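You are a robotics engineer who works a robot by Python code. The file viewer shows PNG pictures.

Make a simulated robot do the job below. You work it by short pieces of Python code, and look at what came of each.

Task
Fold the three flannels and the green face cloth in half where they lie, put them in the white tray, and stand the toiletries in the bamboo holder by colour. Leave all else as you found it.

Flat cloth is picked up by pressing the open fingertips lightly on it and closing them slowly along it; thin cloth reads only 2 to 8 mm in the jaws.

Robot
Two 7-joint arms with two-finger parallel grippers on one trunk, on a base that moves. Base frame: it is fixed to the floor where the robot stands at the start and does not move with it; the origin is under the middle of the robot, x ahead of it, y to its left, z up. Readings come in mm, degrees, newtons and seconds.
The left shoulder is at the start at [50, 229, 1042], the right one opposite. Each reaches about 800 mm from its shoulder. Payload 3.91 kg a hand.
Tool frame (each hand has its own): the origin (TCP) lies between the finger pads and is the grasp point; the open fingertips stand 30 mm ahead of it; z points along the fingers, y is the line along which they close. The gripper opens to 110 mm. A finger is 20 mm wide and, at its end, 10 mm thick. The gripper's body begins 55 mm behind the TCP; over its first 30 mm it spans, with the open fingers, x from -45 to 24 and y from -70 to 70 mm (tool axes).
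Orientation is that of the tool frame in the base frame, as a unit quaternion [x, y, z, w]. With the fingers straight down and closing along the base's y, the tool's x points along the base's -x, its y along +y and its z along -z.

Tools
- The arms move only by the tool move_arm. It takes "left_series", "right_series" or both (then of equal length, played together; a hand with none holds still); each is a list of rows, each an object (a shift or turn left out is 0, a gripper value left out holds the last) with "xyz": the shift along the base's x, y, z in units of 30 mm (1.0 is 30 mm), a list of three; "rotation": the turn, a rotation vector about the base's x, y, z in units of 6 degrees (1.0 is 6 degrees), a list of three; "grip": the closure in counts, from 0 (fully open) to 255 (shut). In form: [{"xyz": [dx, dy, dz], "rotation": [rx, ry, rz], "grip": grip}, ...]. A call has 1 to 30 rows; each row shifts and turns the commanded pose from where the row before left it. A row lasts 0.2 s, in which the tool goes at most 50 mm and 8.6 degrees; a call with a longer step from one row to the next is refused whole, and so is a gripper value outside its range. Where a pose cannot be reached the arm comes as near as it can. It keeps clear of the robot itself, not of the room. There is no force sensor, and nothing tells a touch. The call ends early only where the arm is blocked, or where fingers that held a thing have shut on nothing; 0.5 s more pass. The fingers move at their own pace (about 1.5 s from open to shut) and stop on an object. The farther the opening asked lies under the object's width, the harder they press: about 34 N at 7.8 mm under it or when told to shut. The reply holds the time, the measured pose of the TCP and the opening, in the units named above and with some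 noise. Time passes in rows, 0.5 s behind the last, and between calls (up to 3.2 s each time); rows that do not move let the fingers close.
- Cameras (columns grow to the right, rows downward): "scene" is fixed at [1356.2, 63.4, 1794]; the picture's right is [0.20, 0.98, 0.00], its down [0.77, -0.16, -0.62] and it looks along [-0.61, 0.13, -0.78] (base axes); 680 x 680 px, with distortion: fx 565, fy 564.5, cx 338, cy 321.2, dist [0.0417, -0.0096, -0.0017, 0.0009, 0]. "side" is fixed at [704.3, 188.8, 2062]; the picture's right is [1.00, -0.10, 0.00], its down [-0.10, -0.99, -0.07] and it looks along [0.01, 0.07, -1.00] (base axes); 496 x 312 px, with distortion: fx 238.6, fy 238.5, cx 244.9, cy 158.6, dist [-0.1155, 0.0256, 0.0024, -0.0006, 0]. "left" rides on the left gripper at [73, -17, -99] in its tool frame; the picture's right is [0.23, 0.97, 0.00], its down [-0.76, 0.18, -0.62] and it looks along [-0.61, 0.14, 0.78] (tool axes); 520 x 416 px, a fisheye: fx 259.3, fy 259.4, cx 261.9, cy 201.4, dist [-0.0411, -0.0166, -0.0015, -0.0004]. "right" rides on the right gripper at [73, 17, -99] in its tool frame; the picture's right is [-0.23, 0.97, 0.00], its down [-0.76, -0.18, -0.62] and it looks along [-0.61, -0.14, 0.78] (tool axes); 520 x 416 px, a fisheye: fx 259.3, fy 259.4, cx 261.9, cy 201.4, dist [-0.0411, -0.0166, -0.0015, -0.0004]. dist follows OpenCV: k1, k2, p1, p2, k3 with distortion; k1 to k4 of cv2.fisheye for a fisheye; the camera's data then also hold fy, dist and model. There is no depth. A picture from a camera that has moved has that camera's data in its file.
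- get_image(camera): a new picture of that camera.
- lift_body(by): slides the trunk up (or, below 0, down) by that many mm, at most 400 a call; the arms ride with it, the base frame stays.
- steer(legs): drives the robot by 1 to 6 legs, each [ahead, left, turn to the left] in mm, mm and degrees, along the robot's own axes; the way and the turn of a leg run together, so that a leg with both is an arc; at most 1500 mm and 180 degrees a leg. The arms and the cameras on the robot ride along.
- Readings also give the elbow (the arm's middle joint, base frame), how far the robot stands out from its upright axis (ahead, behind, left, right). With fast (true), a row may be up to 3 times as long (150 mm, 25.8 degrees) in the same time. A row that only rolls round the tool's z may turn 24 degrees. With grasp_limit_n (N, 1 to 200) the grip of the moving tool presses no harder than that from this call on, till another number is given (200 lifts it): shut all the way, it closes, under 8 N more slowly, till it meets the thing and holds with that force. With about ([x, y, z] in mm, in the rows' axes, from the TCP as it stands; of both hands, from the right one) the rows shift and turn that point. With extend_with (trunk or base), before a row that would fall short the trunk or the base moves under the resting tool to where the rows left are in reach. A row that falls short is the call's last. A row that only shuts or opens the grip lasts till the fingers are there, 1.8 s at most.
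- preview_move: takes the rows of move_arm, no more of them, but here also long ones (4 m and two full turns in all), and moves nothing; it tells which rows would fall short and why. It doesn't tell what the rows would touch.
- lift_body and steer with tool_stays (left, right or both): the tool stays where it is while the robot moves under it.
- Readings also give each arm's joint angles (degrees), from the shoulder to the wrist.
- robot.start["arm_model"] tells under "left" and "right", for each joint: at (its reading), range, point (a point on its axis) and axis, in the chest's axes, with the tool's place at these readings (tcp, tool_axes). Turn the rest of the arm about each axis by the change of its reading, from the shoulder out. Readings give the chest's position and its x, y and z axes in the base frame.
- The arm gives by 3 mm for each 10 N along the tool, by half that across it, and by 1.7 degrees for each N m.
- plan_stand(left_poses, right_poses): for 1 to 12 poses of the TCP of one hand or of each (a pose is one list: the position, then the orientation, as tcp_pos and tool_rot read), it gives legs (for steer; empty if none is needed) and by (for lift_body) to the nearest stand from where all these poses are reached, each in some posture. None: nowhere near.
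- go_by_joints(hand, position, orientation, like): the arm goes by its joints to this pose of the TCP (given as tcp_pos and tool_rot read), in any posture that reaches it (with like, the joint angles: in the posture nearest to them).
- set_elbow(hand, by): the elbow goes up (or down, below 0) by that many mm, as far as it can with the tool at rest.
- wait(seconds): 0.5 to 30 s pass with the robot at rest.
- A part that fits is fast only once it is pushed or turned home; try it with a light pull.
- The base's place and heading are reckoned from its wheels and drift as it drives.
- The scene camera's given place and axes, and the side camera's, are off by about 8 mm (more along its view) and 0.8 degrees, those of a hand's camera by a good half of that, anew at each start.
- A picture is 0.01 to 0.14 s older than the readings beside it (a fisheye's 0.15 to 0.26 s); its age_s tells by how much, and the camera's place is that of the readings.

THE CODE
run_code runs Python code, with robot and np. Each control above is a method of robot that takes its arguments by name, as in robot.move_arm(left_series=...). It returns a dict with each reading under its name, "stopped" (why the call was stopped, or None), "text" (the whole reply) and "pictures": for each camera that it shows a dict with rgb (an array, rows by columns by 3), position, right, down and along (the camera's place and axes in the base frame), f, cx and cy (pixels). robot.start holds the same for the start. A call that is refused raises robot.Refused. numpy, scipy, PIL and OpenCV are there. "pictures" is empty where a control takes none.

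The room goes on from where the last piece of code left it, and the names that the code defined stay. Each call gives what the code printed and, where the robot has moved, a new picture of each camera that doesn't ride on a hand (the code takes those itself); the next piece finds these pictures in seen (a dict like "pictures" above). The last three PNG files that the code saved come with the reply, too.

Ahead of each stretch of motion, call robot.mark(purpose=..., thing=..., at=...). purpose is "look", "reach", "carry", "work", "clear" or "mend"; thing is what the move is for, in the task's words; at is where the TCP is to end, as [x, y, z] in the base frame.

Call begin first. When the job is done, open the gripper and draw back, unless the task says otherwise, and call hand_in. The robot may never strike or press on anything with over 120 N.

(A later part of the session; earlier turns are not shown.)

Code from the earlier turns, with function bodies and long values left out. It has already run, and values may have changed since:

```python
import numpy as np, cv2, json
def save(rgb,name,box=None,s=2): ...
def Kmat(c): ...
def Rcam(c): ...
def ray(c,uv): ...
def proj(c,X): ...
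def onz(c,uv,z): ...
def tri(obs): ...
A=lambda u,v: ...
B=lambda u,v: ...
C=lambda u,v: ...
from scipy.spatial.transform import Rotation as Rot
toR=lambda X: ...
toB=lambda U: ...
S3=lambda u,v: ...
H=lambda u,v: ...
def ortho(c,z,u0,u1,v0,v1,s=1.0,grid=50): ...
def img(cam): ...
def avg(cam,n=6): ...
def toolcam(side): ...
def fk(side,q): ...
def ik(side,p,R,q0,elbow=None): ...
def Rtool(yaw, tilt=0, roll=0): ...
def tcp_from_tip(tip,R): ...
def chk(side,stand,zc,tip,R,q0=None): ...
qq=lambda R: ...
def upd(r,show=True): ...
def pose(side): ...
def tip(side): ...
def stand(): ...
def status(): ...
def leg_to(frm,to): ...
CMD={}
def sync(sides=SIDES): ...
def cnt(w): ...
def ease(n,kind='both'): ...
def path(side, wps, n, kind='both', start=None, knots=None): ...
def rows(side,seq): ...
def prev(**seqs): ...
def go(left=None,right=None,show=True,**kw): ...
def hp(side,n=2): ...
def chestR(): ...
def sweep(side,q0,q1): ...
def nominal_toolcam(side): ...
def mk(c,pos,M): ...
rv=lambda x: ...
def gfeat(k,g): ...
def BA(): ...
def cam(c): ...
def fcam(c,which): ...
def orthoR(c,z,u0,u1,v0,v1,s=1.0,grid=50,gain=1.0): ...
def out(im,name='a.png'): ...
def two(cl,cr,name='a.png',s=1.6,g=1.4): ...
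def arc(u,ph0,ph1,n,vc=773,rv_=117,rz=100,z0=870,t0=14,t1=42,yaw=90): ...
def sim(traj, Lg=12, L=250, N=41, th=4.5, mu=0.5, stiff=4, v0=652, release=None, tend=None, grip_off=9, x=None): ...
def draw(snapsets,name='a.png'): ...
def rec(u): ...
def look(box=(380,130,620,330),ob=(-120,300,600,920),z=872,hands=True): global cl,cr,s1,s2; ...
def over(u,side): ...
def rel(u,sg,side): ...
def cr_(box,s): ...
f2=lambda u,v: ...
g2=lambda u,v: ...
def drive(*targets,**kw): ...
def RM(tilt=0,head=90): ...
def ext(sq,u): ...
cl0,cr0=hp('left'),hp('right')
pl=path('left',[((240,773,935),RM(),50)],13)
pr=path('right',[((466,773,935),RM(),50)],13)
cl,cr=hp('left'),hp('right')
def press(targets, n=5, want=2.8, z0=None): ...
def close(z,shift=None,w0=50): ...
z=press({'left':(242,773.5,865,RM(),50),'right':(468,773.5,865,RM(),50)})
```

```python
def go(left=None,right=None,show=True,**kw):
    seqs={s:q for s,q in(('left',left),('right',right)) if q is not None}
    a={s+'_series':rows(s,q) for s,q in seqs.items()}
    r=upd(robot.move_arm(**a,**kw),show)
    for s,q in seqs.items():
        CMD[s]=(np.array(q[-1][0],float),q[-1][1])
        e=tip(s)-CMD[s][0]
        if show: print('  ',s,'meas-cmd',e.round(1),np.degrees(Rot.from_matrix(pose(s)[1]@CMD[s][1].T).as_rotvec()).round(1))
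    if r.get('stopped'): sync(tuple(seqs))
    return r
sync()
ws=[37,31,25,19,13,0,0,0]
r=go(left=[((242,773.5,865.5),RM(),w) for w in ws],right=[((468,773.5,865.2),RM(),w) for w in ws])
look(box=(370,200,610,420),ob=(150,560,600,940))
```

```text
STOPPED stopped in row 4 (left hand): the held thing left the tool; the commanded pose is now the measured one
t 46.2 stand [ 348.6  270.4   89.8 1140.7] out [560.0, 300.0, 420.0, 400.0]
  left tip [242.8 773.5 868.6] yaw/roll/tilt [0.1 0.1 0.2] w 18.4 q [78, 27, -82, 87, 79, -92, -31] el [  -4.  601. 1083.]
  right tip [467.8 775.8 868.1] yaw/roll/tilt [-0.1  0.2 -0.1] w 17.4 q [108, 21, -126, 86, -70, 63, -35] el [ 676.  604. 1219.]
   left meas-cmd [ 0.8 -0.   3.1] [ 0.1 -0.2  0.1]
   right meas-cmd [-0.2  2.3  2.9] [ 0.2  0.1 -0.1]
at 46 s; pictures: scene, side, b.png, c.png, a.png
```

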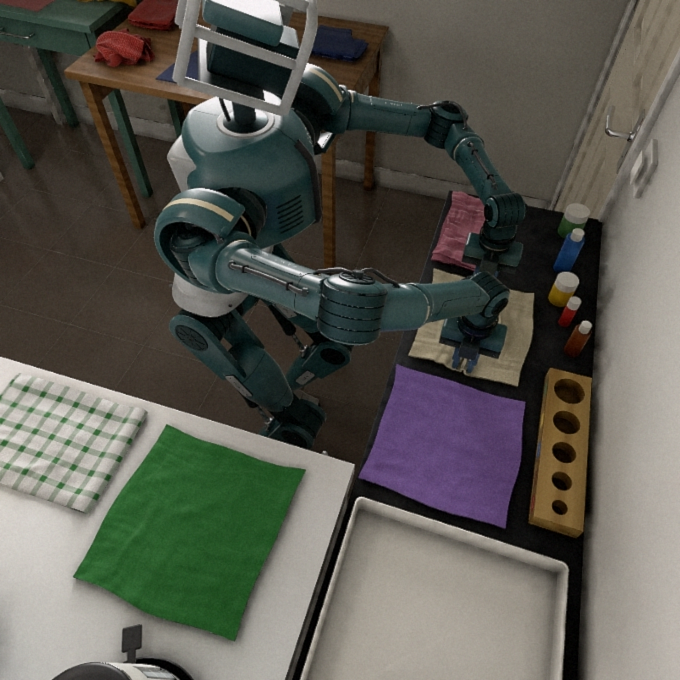

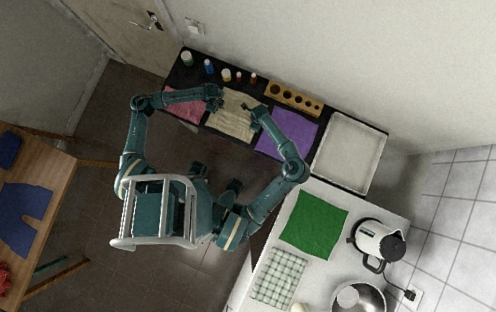

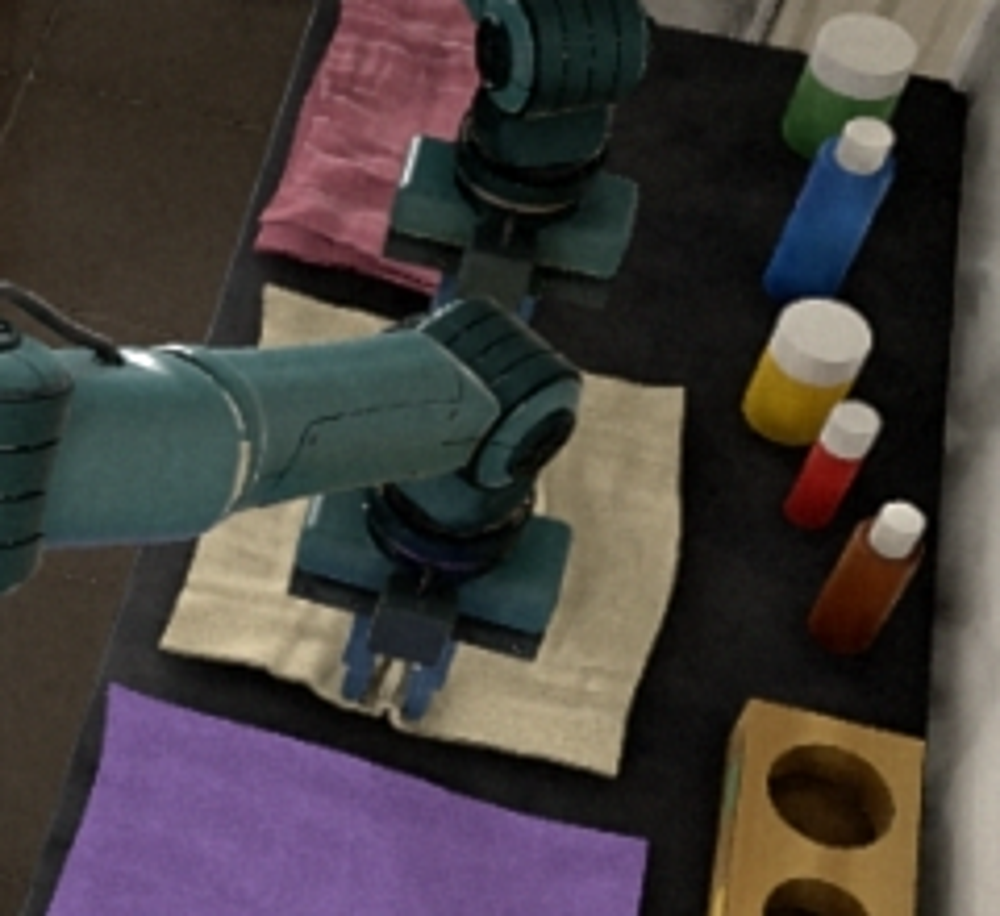

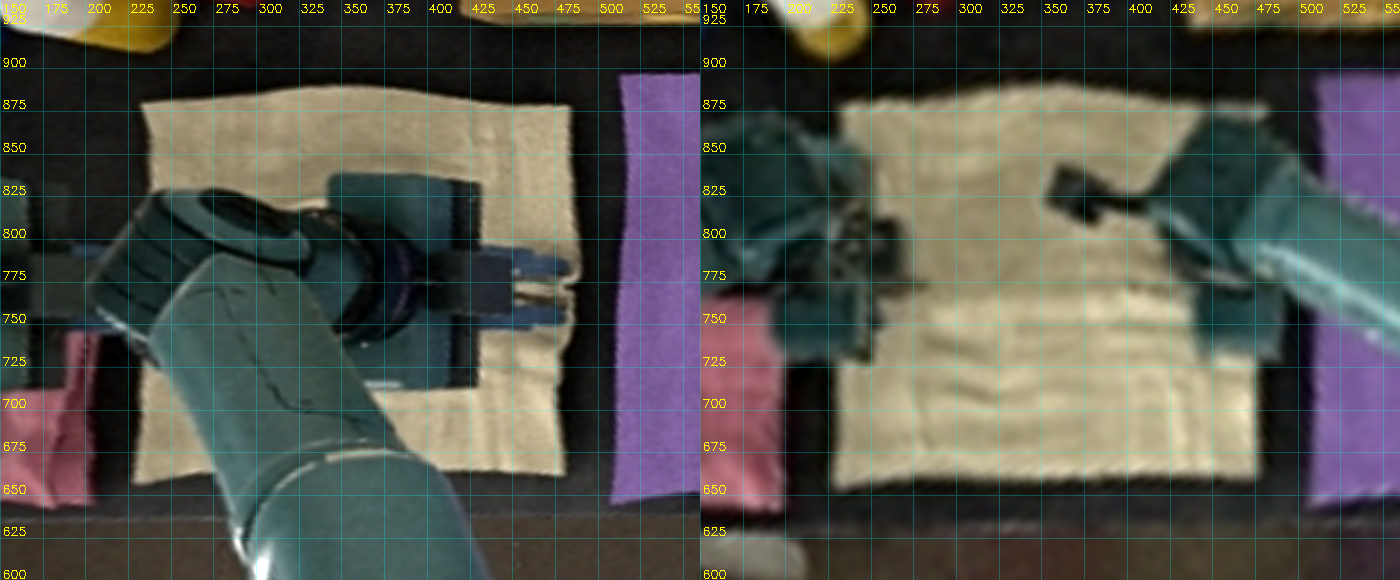

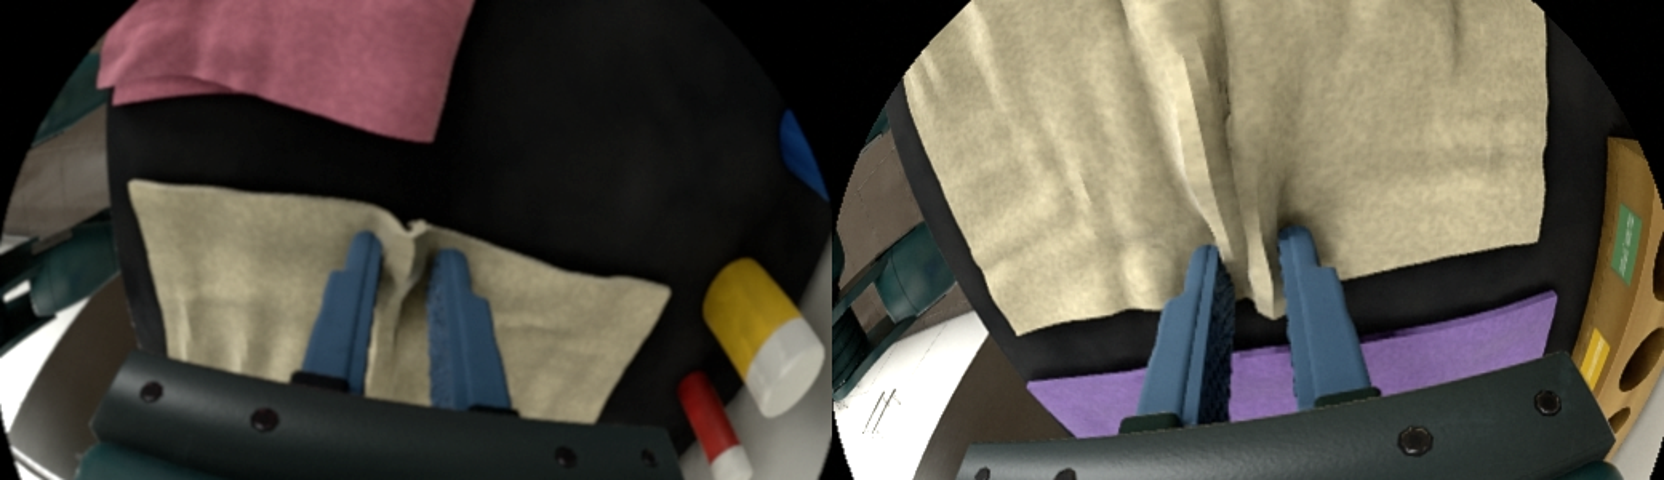

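```python
ws=[0,0]
r=go(left=[((242,773.5,866),RM(),w) for w in ws],right=[((468,774.5,865.6),RM(),w) for w in ws])
cl,cr=hp('left'),hp('right');two(cl,cr)
```

```text
t 47.4 stand [ 348.7  269.9   89.8 1141. ] out [560.0, 300.0, 420.0, 400.0]
  left tip [243.5 772.4 868.4] yaw/roll/tilt [ 0.2 -0.1  0.4] w 5.1 q [78, 27, -82, 87, 79, -92, -31] el [  -4.  601. 1082.]
  right tip [467.7 775.4 868. ] yaw/roll/tilt [-0.3  0.   0.1] w 6.0 q [108, 21, -126, 86, -70, 63, -35] el [ 676.  605. 1218.]
   left meas-cmd [ 1.5 -1.1  2.4] [-0.1 -0.4  0.2]
   right meas-cmd [-0.3  0.9  2.4] [ 0.  -0.1 -0.3]
at 47 s; pictures: scene, side, a.png
```

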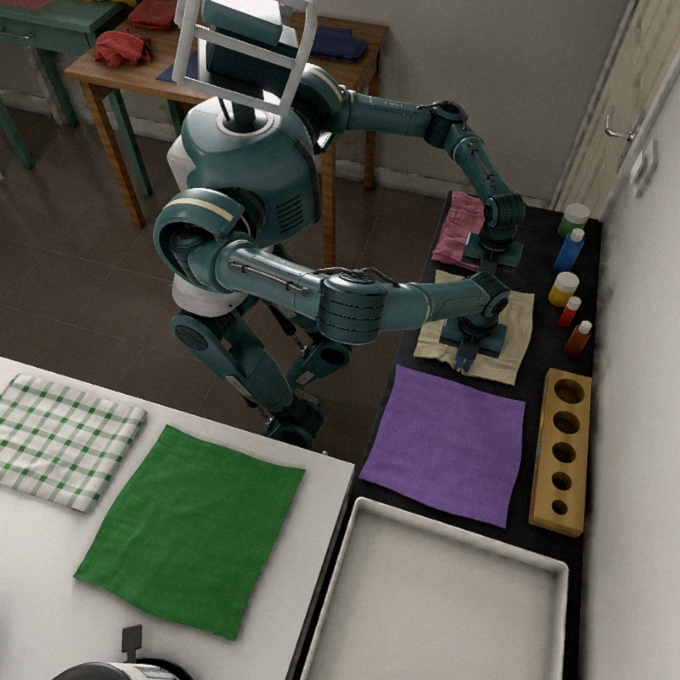

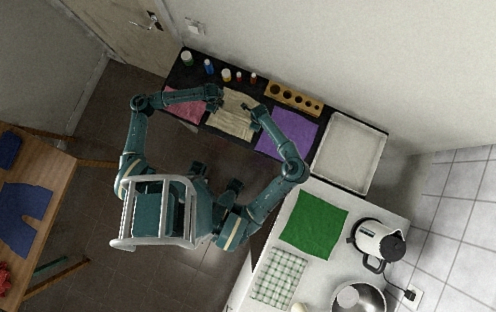

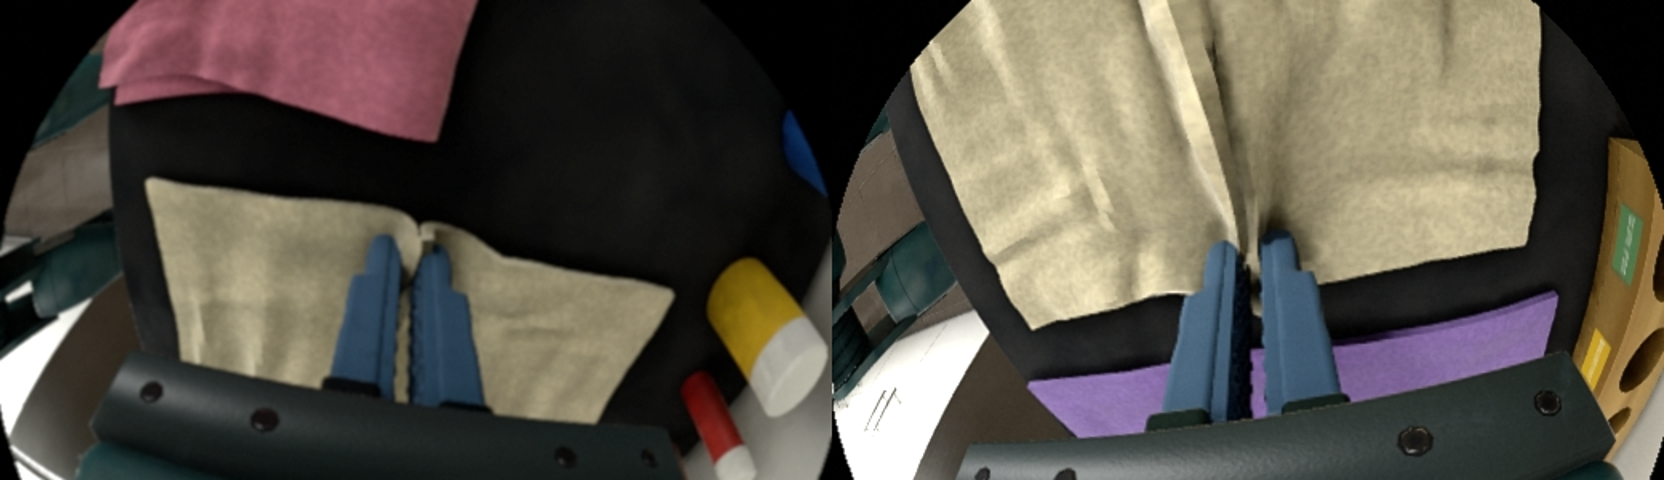

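```python
pl=path('left',[((242,782,920),RM(0)),((242,805,982),RM(0))],8);pr=path('right',[((468,782,920),RM(0)),((468,805,982),RM(0))],8)
r=go(left=pl,right=pr)
look(box=(370,200,610,420),ob=(150,560,600,940))
```

```text
t 49.5 stand [ 348.4  271.1   89.8 1140.9] out [590.0, 300.0, 400.0, 390.0]
  left tip [242.1 805.7 980.9] yaw/roll/tilt [ 0.2 -0.2  0.3] w 4.3 q [88, 23, -76, 77, 85, -103, -36] el [  18.  615. 1136.]
  right tip [467.9 805.5 981.3] yaw/roll/tilt [-0.1 -0.3  0.1] w 5.8 q [116, 20, -120, 77, -61, 77, -43] el [ 670.  592. 1260.]
   left meas-cmd [ 0.1  0.7 -1.1] [-0.2 -0.3  0.2]
   right meas-cmd [-0.1  0.5 -0.7] [-0.3 -0.1 -0.1]
at 52 s; pictures: scene, side, b.png, c.png, a.png
```

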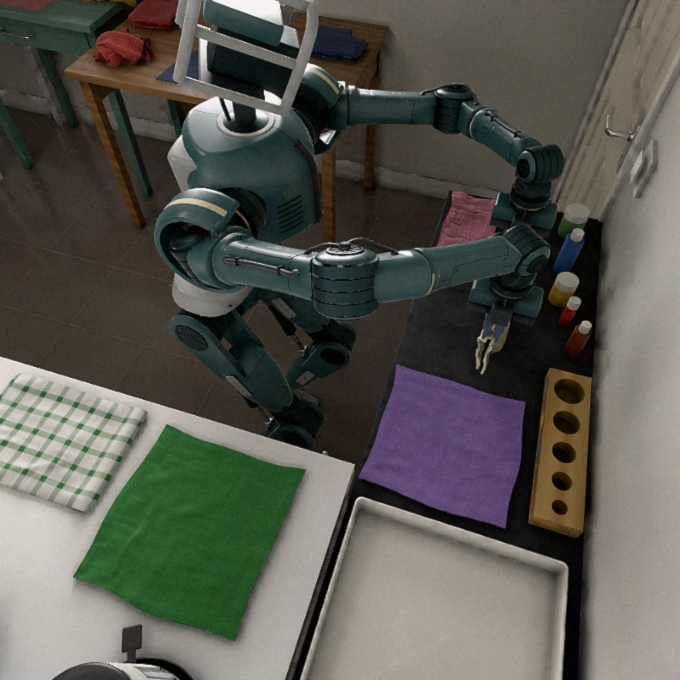

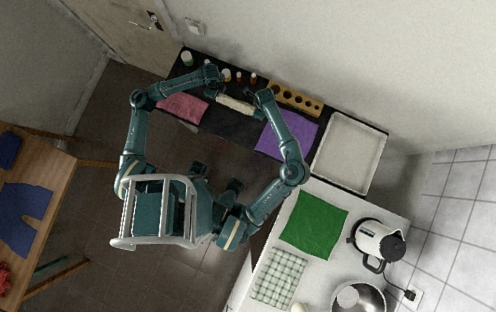

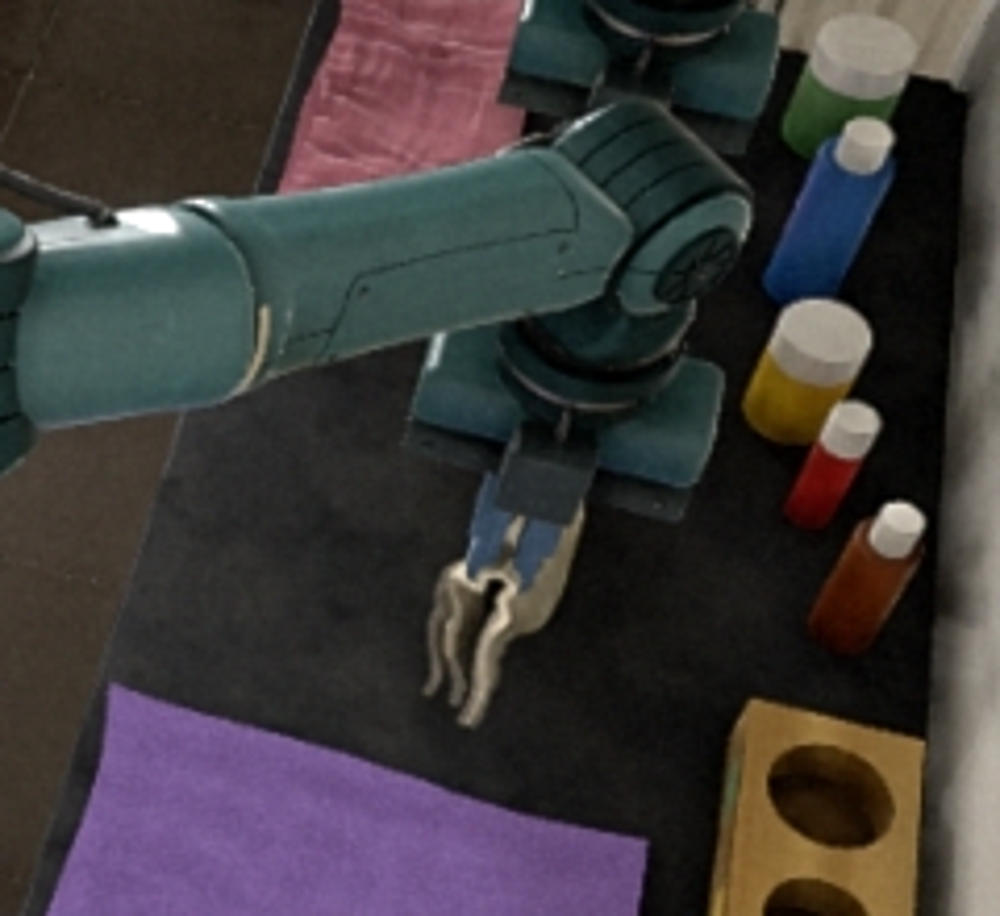

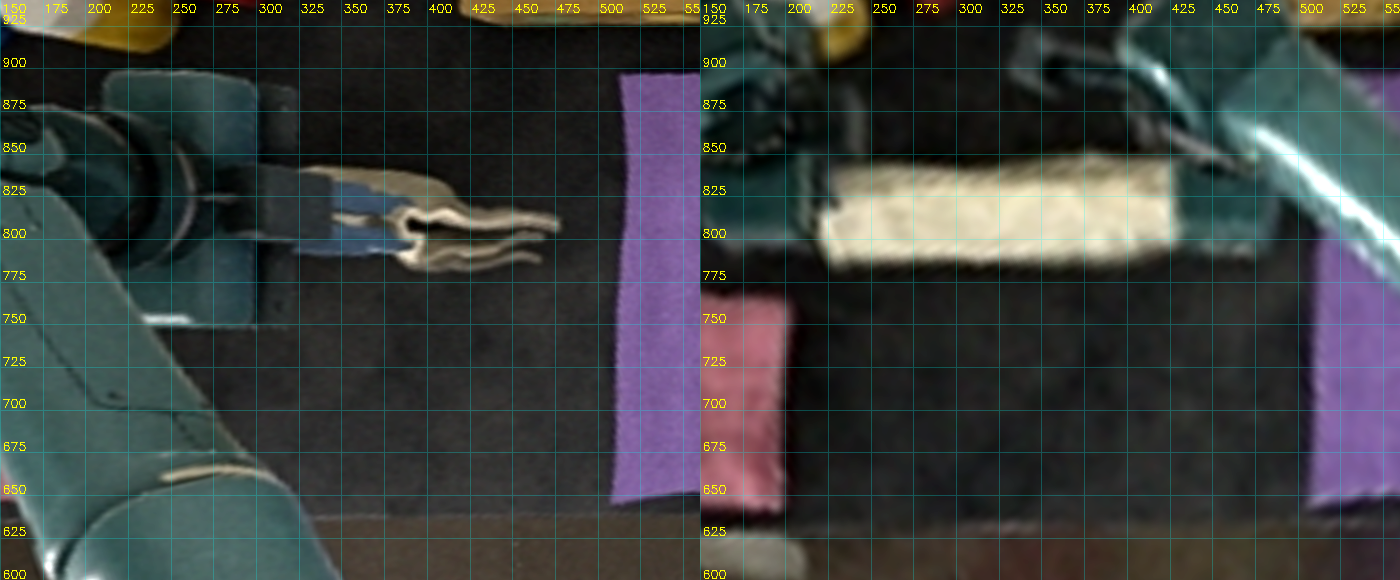

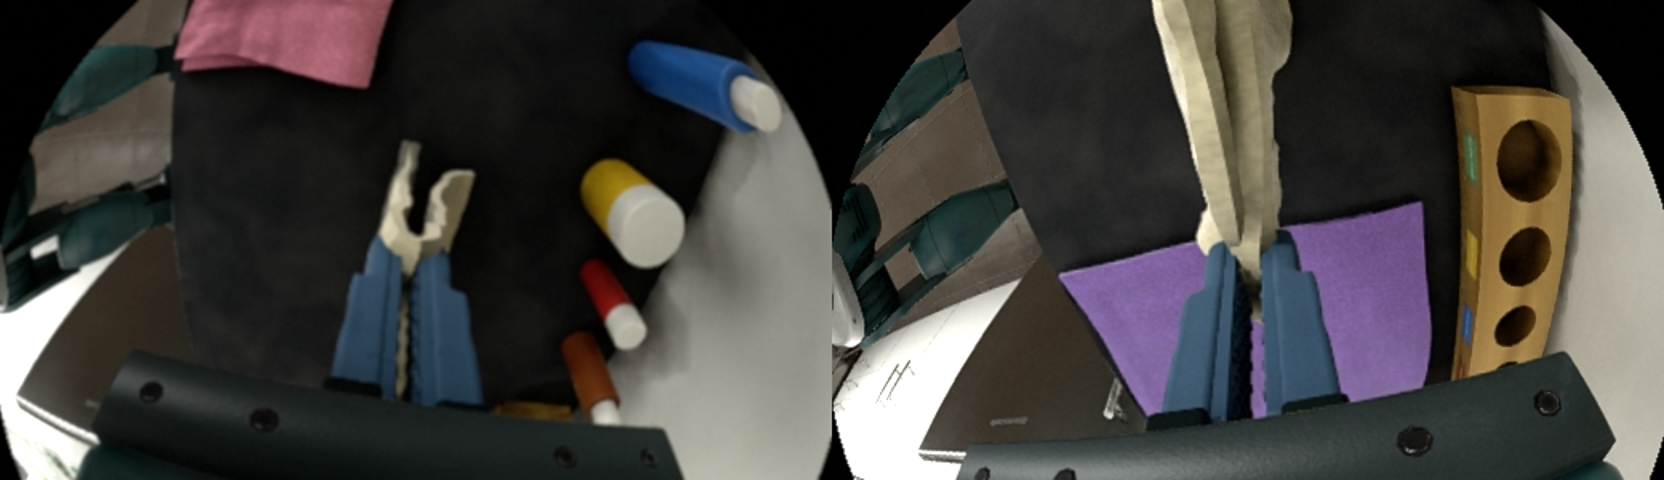

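```python
def lay(side,u): return path(side,[((u,783,962),RM(10)),((u,748,932),RM(26)),((u,712,903),RM(40)),((u,684,887),RM(48))],12)
pl,pr=lay('left',242),lay('right',468)
r=prev(left=pl,right=pr)
if 'every row' in r['text']:
    r=go(left=pl,right=pr)
    look(box=(370,200,610,420),ob=(150,560,600,940))
```

```text
left_series 12 max step 19.9 4.7
right_series 12 max step 19.9 4.7
every row is in reach
t 55.0 stand [ 348.5  271.2   89.8 1140.4] out [420.0, 300.0, 470.0, 430.0]
  left tip [241.8 684.  885.2] yaw/roll/tilt [ 0.1 47.7 -0.1] w 3.9 q [71, 38, -99, 138, 18, -97, 10] el [ -55.  564. 1054.]
  right tip [467.6 684.2 886.1] yaw/roll/tilt [-0.  47.8  0. ] w 5.2 q [105, 27, -131, 139, -152, 83, 38] el [ 708.  597. 1199.]
   left meas-cmd [-0.2 -0.  -1.8] [-0.3  0.   0.1]
   right meas-cmd [-0.4  0.2 -0.9] [-0.2 -0.  -0.1]
at 56 s; pictures: scene, side, b.png, c.png, a.png
```

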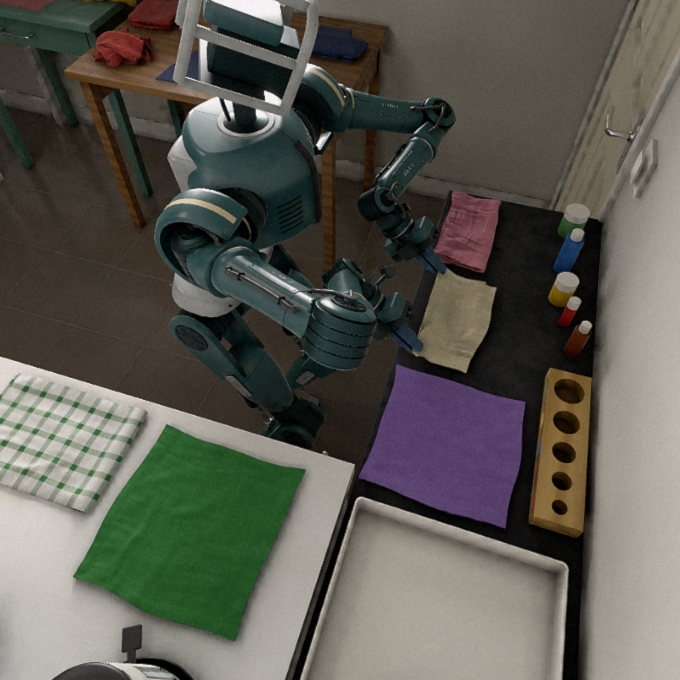

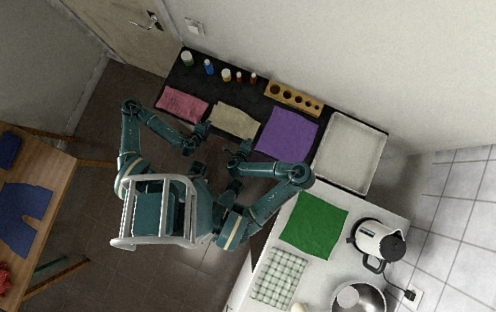

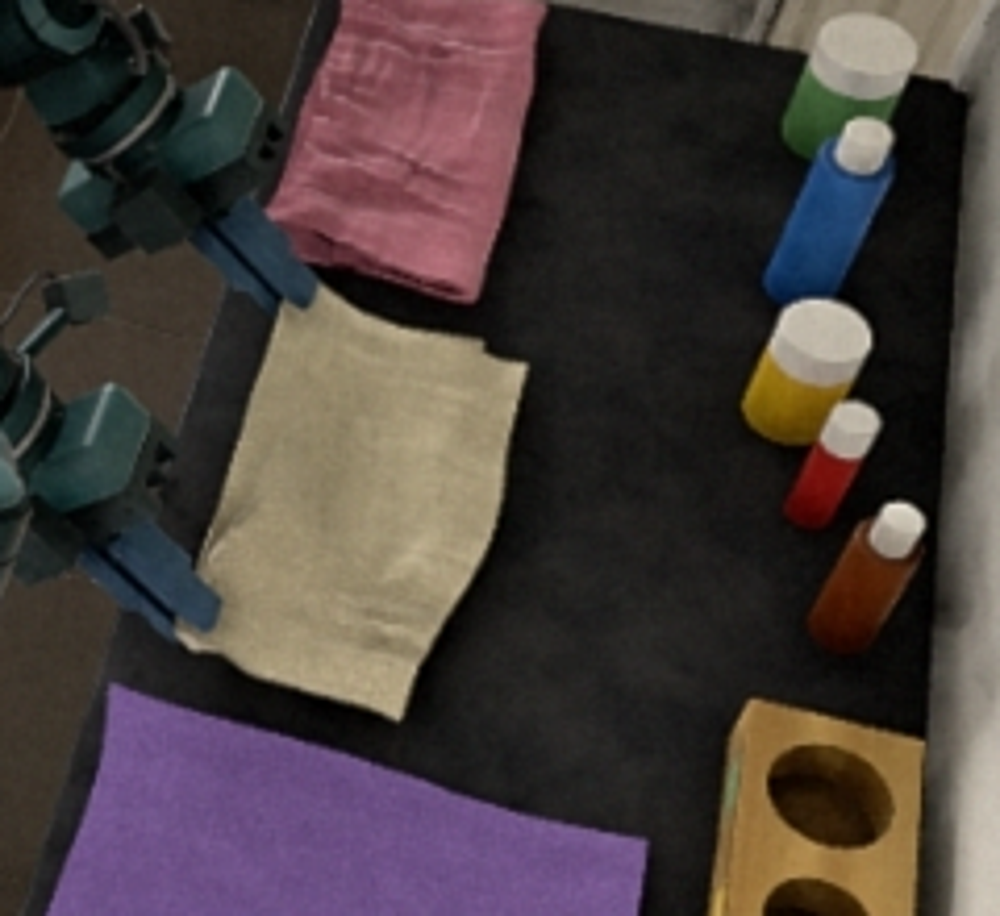

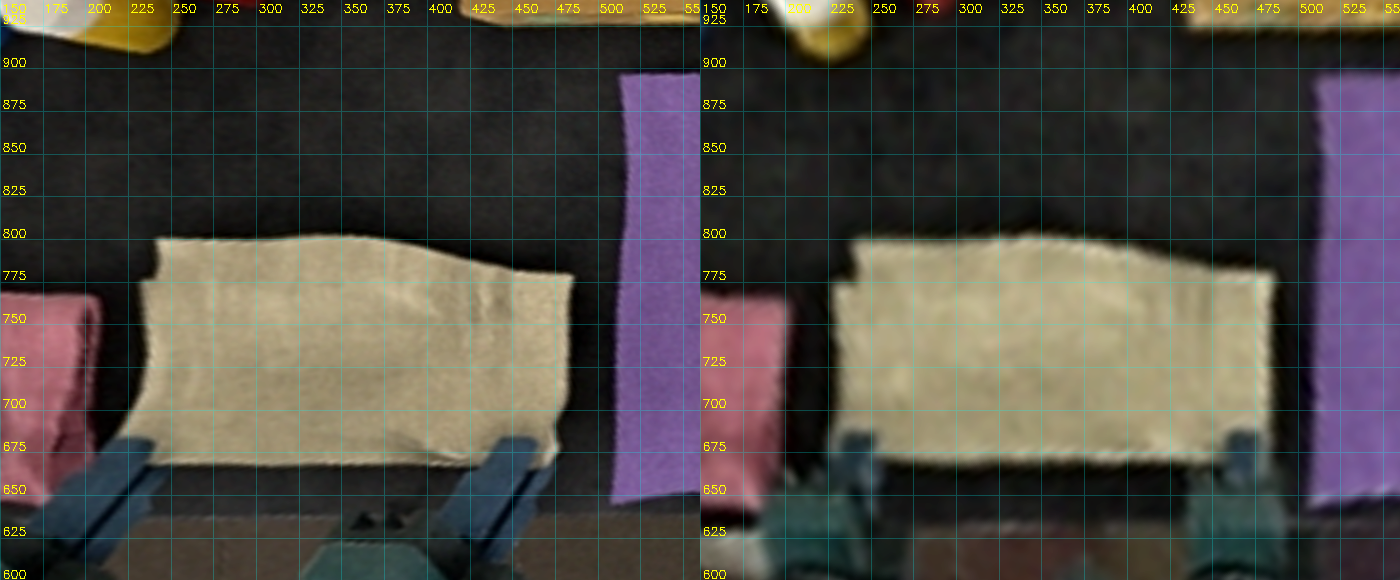

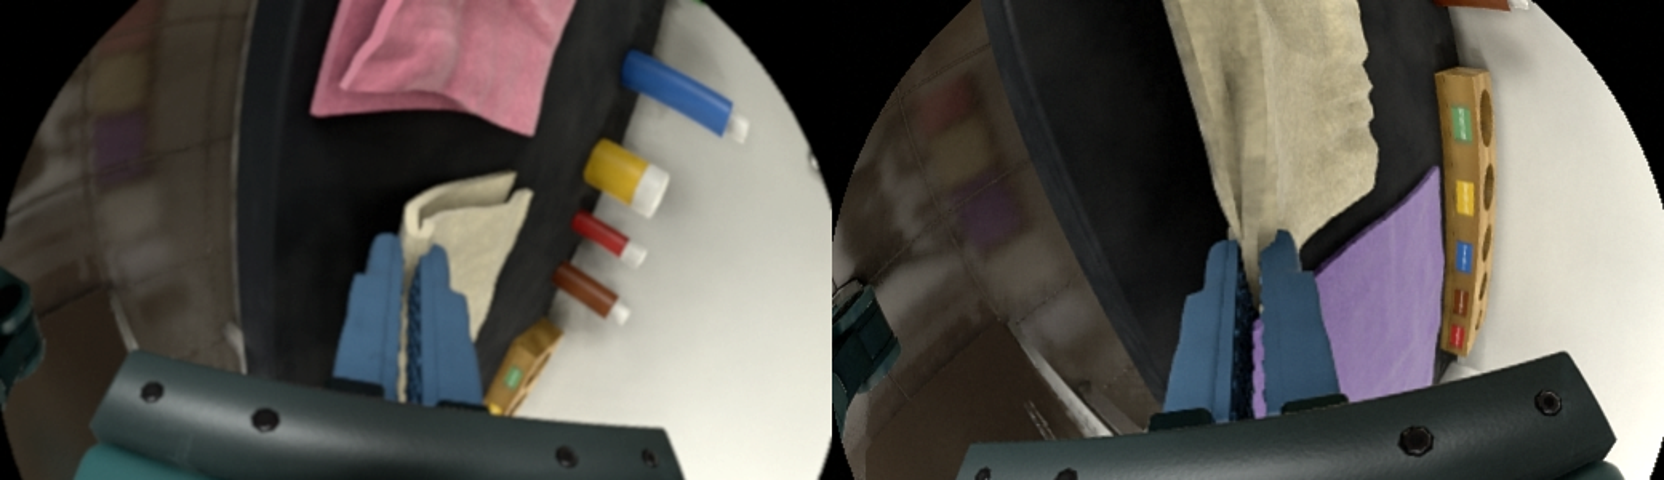

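```python
def rel(side,u):
    a=[((u,684,888.5),RM(48),28),((u,683,890),RM(47),28)]
    return a+path(side,[((u,662,903),RM(41),28),((u,655,925),RM(28),28),((u,668,960),RM(8),50)],9,start=a[-1][:2])
pl,pr=rel('left',242),rel('right',468)
r=prev(left=pl,right=pr)
if 'every row' in r['text']:
    robot.mark(purpose='clear',thing='beige flannel',at=toB(tcp_from_tip(pr[-1][0],pr[-1][1])).tolist())
    r=go(left=pl,right=pr)
    look(box=(370,200,610,420),ob=(150,560,600,940))
```

```text
left_series 11 max step 13.6 5.4
right_series 11 max step 13.6 5.4
every row is in reach
t 58.7 stand [ 348.4  271.1   89.8 1141.2] out [440.0, 300.0, 460.0, 460.0]
  left tip [242.1 668.5 958.7] yaw/roll/tilt [-0.1  7.9  0.1] w 49.9 q [82, 36, -74, 120, 82, -102, -9] el [ -47.  583. 1110.]
  right tip [467.9 668.2 958.8] yaw/roll/tilt [ 0.   7.6 -0. ] w 50.2 q [119, 35, -115, 120, -80, 71, -11] el [ 744.  554. 1262.]
   left meas-cmd [ 0.1  0.5 -1.3] [-0.1 -0.1 -0.1]
   right meas-cmd [-0.1  0.2 -1.2] [-0.4  0.   0. ]
at 59 s; pictures: scene, side, b.png, c.png, a.png
```

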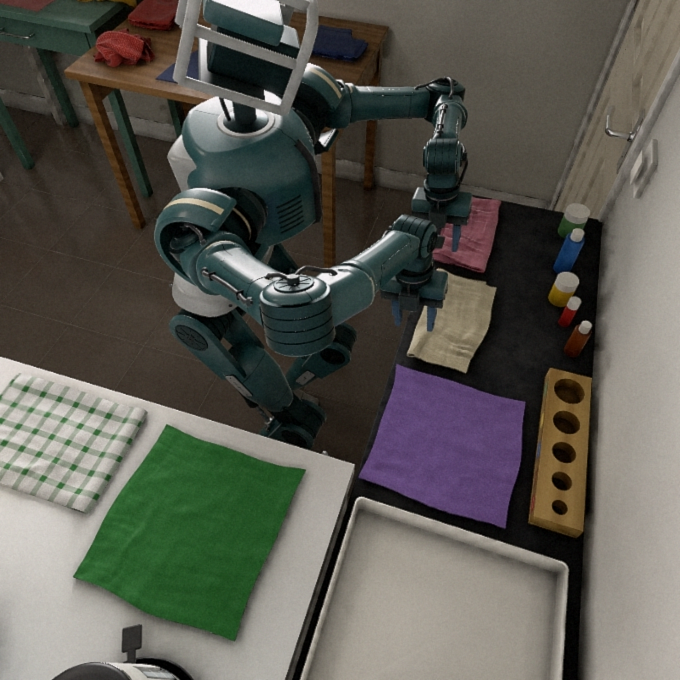

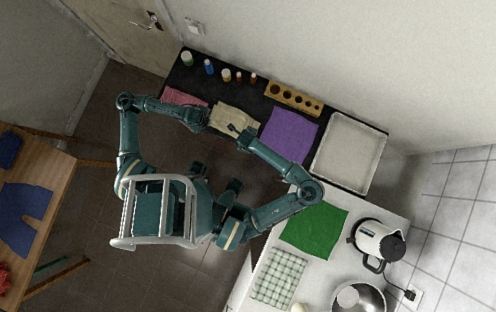

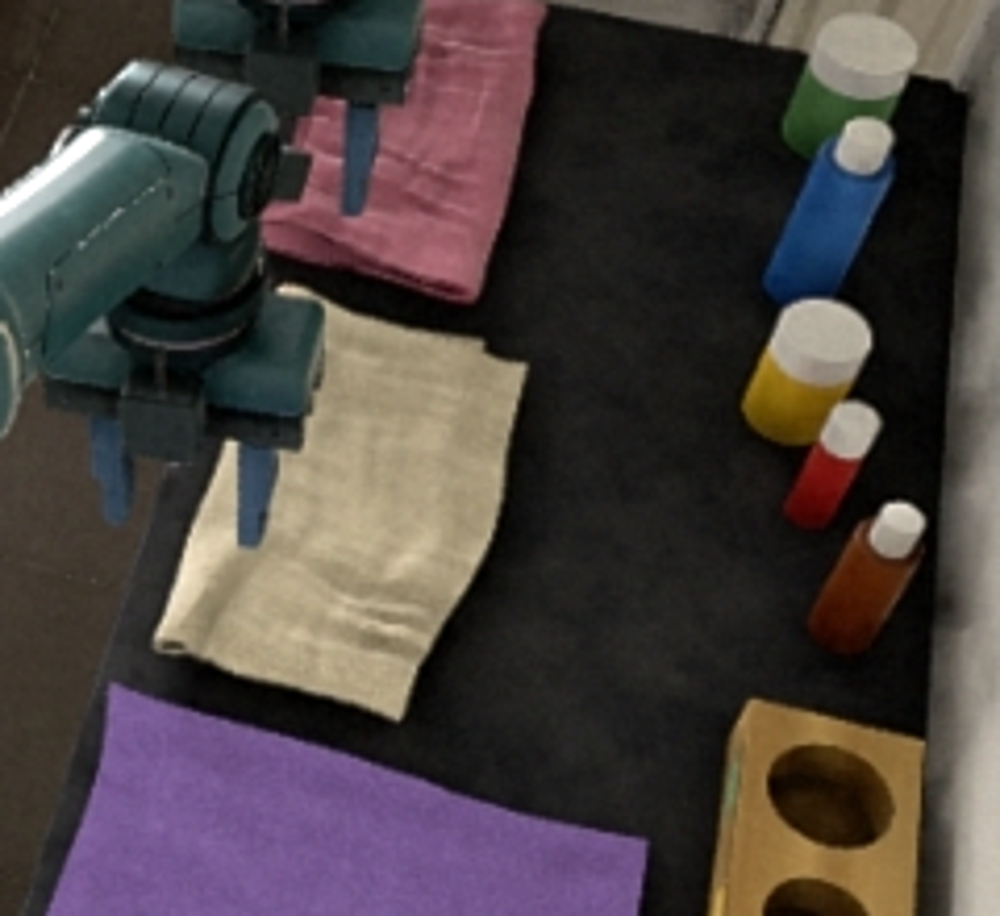

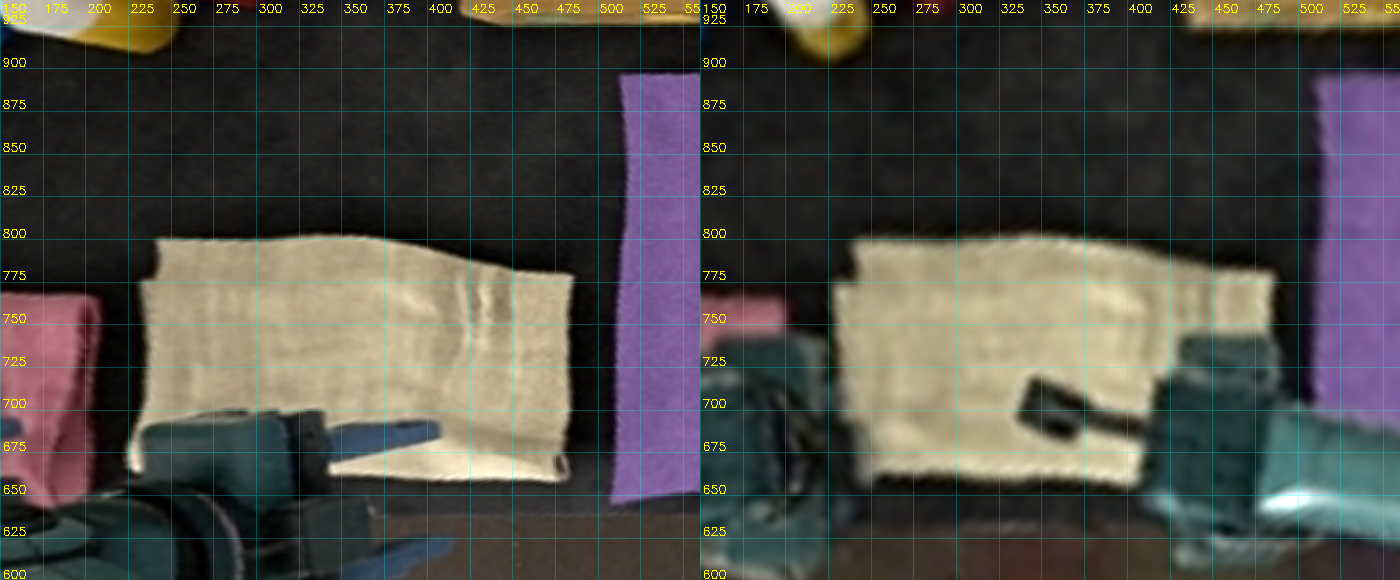

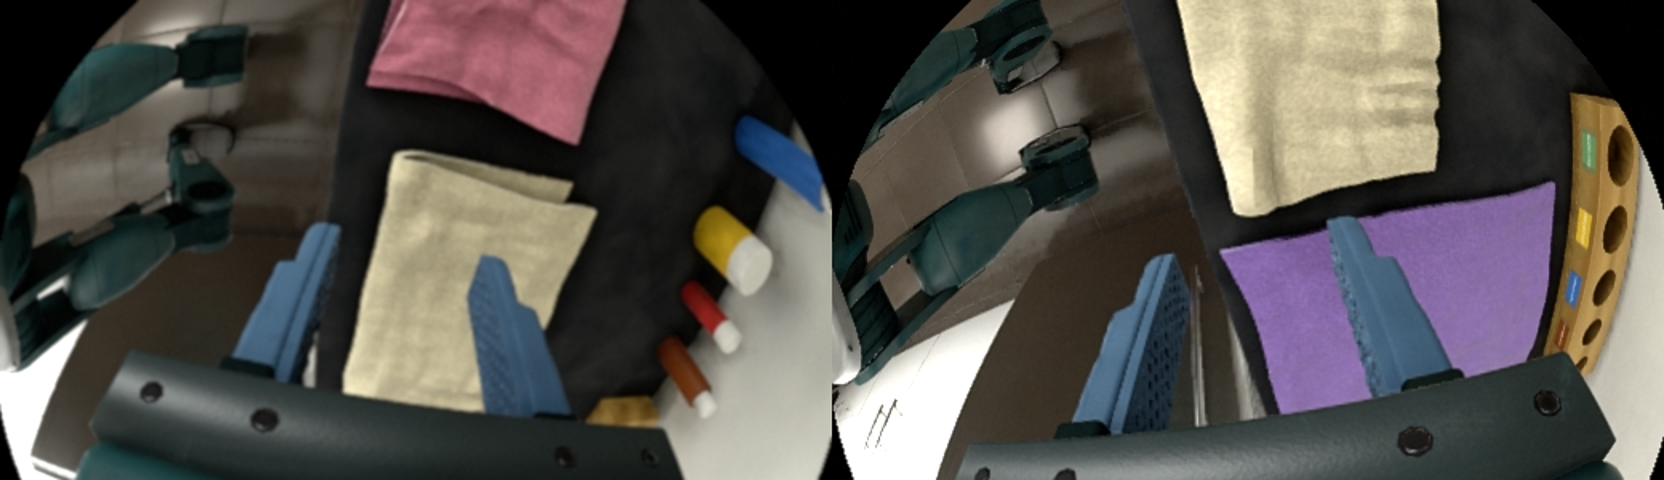

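```python
robot.mark(purpose='reach',thing='purple flannel',at=toB((742,778,900)).tolist())
drive((420,305,76))
pl=path('left',[((526,777,935),RM(),50)],8);pr=path('right',[((742,777,935),RM(),50)],8)
def ext(sq,u):
    return path('left',[((u,777,870),RM()),((u,835,980),RM(0)),((u,775,930),RM(22)),((u,715,888),RM(38)),((u,692,908),RM(34))],14,start=sq[-1][:2])
r=prev(left=pl+ext(pl,526),right=pr+ext(pr,742))
if 'every row' in r['text']:
    r=go(left=pl,right=pr)
    cl,cr=hp('left'),hp('right');two(cl,cr)
    out(np.hstack([orthoR(cam(c),866,470,800,620,930,2.2,20,1.2) for c in(cl,cr)]),'b.png')
```

```text
t 60.2 stand [ 420.3  304.2   75.8 1141.2] out [440.0, 300.0, 460.0, 460.0]
  left tip [412.5 715.8 958.7] yaw/roll/tilt [-14.    8.    0.1] w 49.9 q [82, 36, -74, 120, 82, -102, -9] el [ 111.  702. 1110.]
  right tip [631.4 660.7 958.7] yaw/roll/tilt [-13.9   7.7  -0. ] w 50.2 q [119, 35, -115, 120, -81, 71, -11] el [ 871.  483. 1262.]
left_series 22 max step 52.4 6.2
right_series 22 max step 52.4 6.2
every row is in reach
t 62.3 stand [ 420.2  304.5   75.8 1140.5] out [600.0, 300.0, 340.0, 460.0]
  left tip [526.2 776.9 934.7] yaw/roll/tilt [0.1 0.  0.1] w 49.9 q [82, 13, -77, 82, 81, -100, -8] el [ 237.  716. 1104.]
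  right tip [741.6 777.2 935.3] yaw/roll/tilt [-0.   0.1 -0.3] w 50.2 q [108, 33, -115, 81, -73, 78, -61] el [ 868.  510. 1214.]
   left meas-cmd [ 0.2 -0.1 -0.3] [ 0.  -0.1  0.1]
   right meas-cmd [-0.4  0.2  0.3] [ 0.1  0.3 -0. ]
at 62 s; pictures: scene, side, a.png, b.png
```

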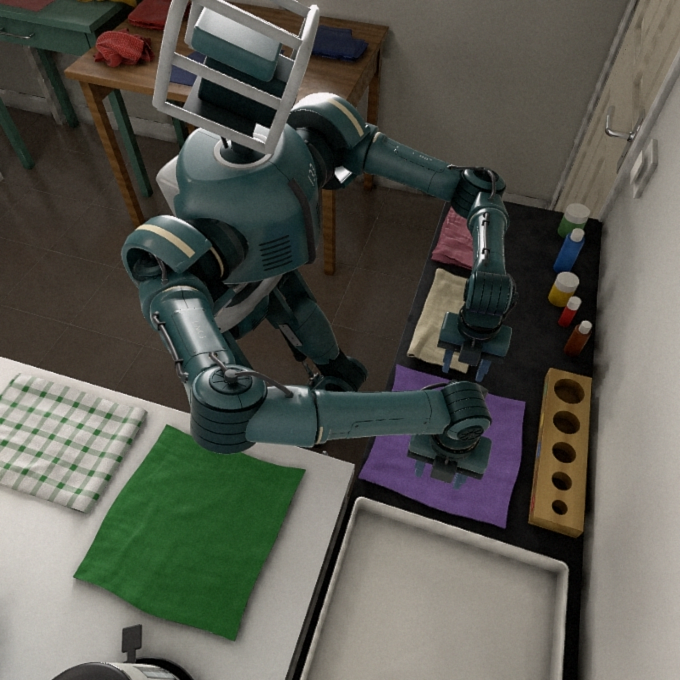

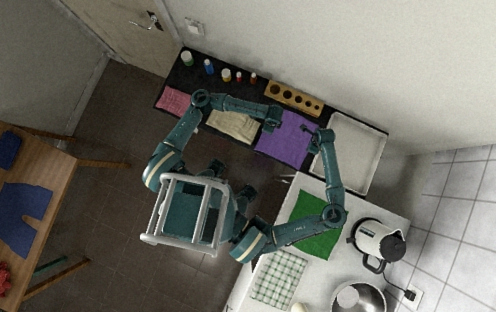

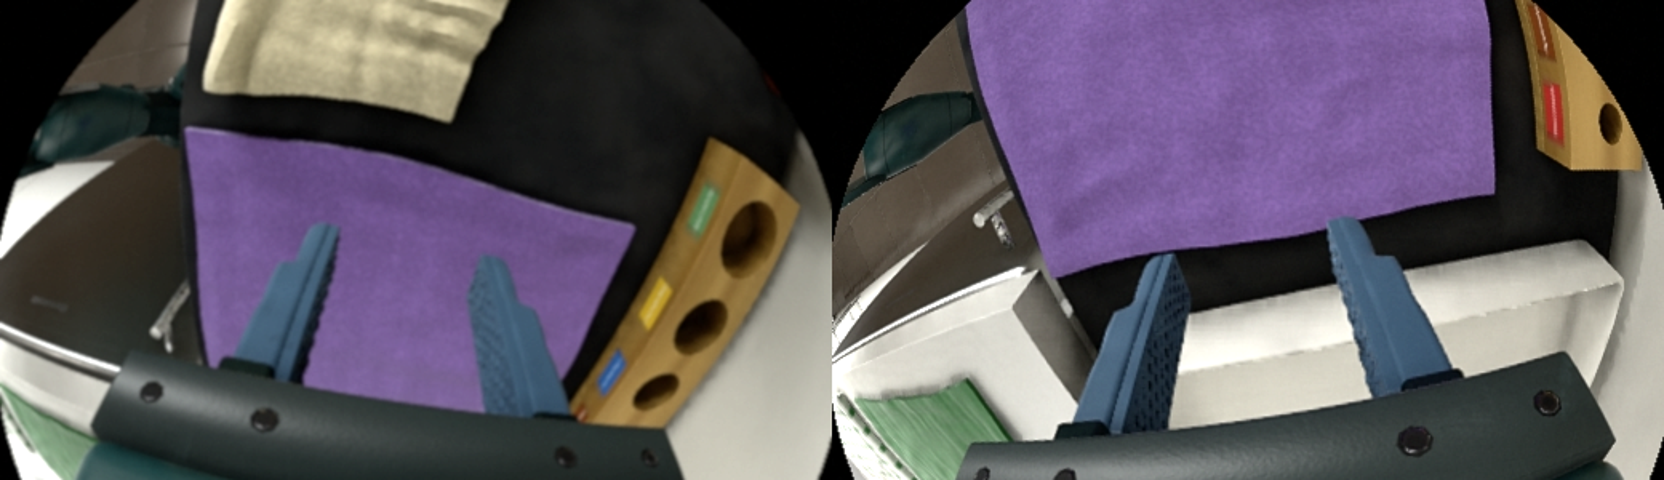

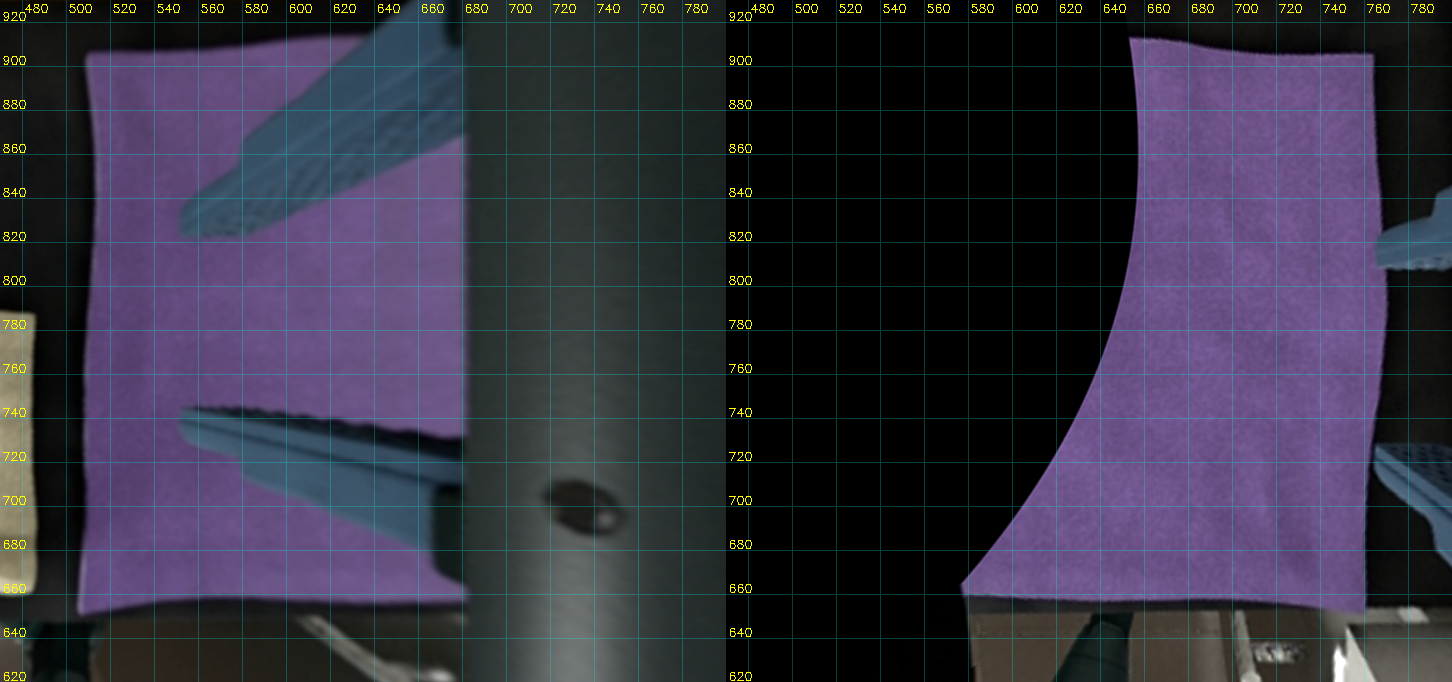

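```python
def close(z,shift=None,w0=50,step=7):
    ws=list(np.arange(w0-step,13,-step))+[0,0,0]
    sq={}
    for s in z:
        t,R=CMD[s];sh=np.zeros(3) if shift is None else np.array(shift[s],float)
        sq[s]=[(np.r_[t[:2],z[s]+0.15*(i-len(ws)/2)]+sh*min(1,(i+1)/(len(ws)-1.5)),R,w) for i,w in enumerate(ws)]
    r=go(**sq)
    if r['stopped']:
        r=go(**{s:[(q[-1][0],q[-1][1],0)]*2 for s,q in sq.items()})
    return r
z=press({'left':(526,783.5,865.5,RM(),50),'right':(748,783,865.5,RM(),50)},want=2.5)
robot.mark(purpose='work',thing='purple flannel',at=toB((748,700,912)).tolist())
close(z)
cl,cr=hp('left'),hp('right');two(cl,cr)
```

```text
give {'left': np.float64(2.5), 'right': np.float64(2.5)} z {'left': np.float64(868.0), 'right': np.float64(868.0)}
STOPPED stopped in row 2 (right hand): the held thing left the tool; the commanded pose is now the measured one
t 65.3 stand [ 419.9  304.    75.8 1140.1] out [600.0, 300.0, 340.0, 450.0]
  left tip [526.1 782.7 868.1] yaw/roll/tilt [ 0.1  0.2 -0.2] w 34.2 q [76, 13, -80, 80, 75, -94, -10] el [ 235.  711. 1071.]
  right tip [747.7 784.1 868.4] yaw/roll/tilt [-0.   0.3  0.2] w 34.5 q [100, 32, -117, 78, -77, 71, -62] el [ 865.  522. 1180.]
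   left meas-cmd [ 0.1 -0.8  2.1] [0.2 0.2 0.1]
   right meas-cmd [-0.3  1.1  2.5] [ 0.3 -0.2 -0. ]
t 66.1 stand [ 419.8  303.6   75.8 1140.3] out [600.0, 300.0, 340.0, 450.0]
  left tip [528.5 782.4 869.3] yaw/roll/tilt [-0.   0.1  0.1] w 4.6 q [76, 12, -80, 80, 75, -94, -10] el [ 237.  711. 1071.]
  right tip [747.7 784.8 868. ] yaw/roll/tilt [-0.   0.2 -0.2] w 4.0 q [100, 32, -116, 78, -76, 71, -62] el [ 864.  523. 1179.]
   left meas-cmd [ 2.5 -1.1  3.3] [ 0.1 -0.1 -0. ]
   right meas-cmd [-0.3  1.8  2.1] [ 0.2  0.2 -0. ]
at 66 s; pictures: scene, side, a.png
```

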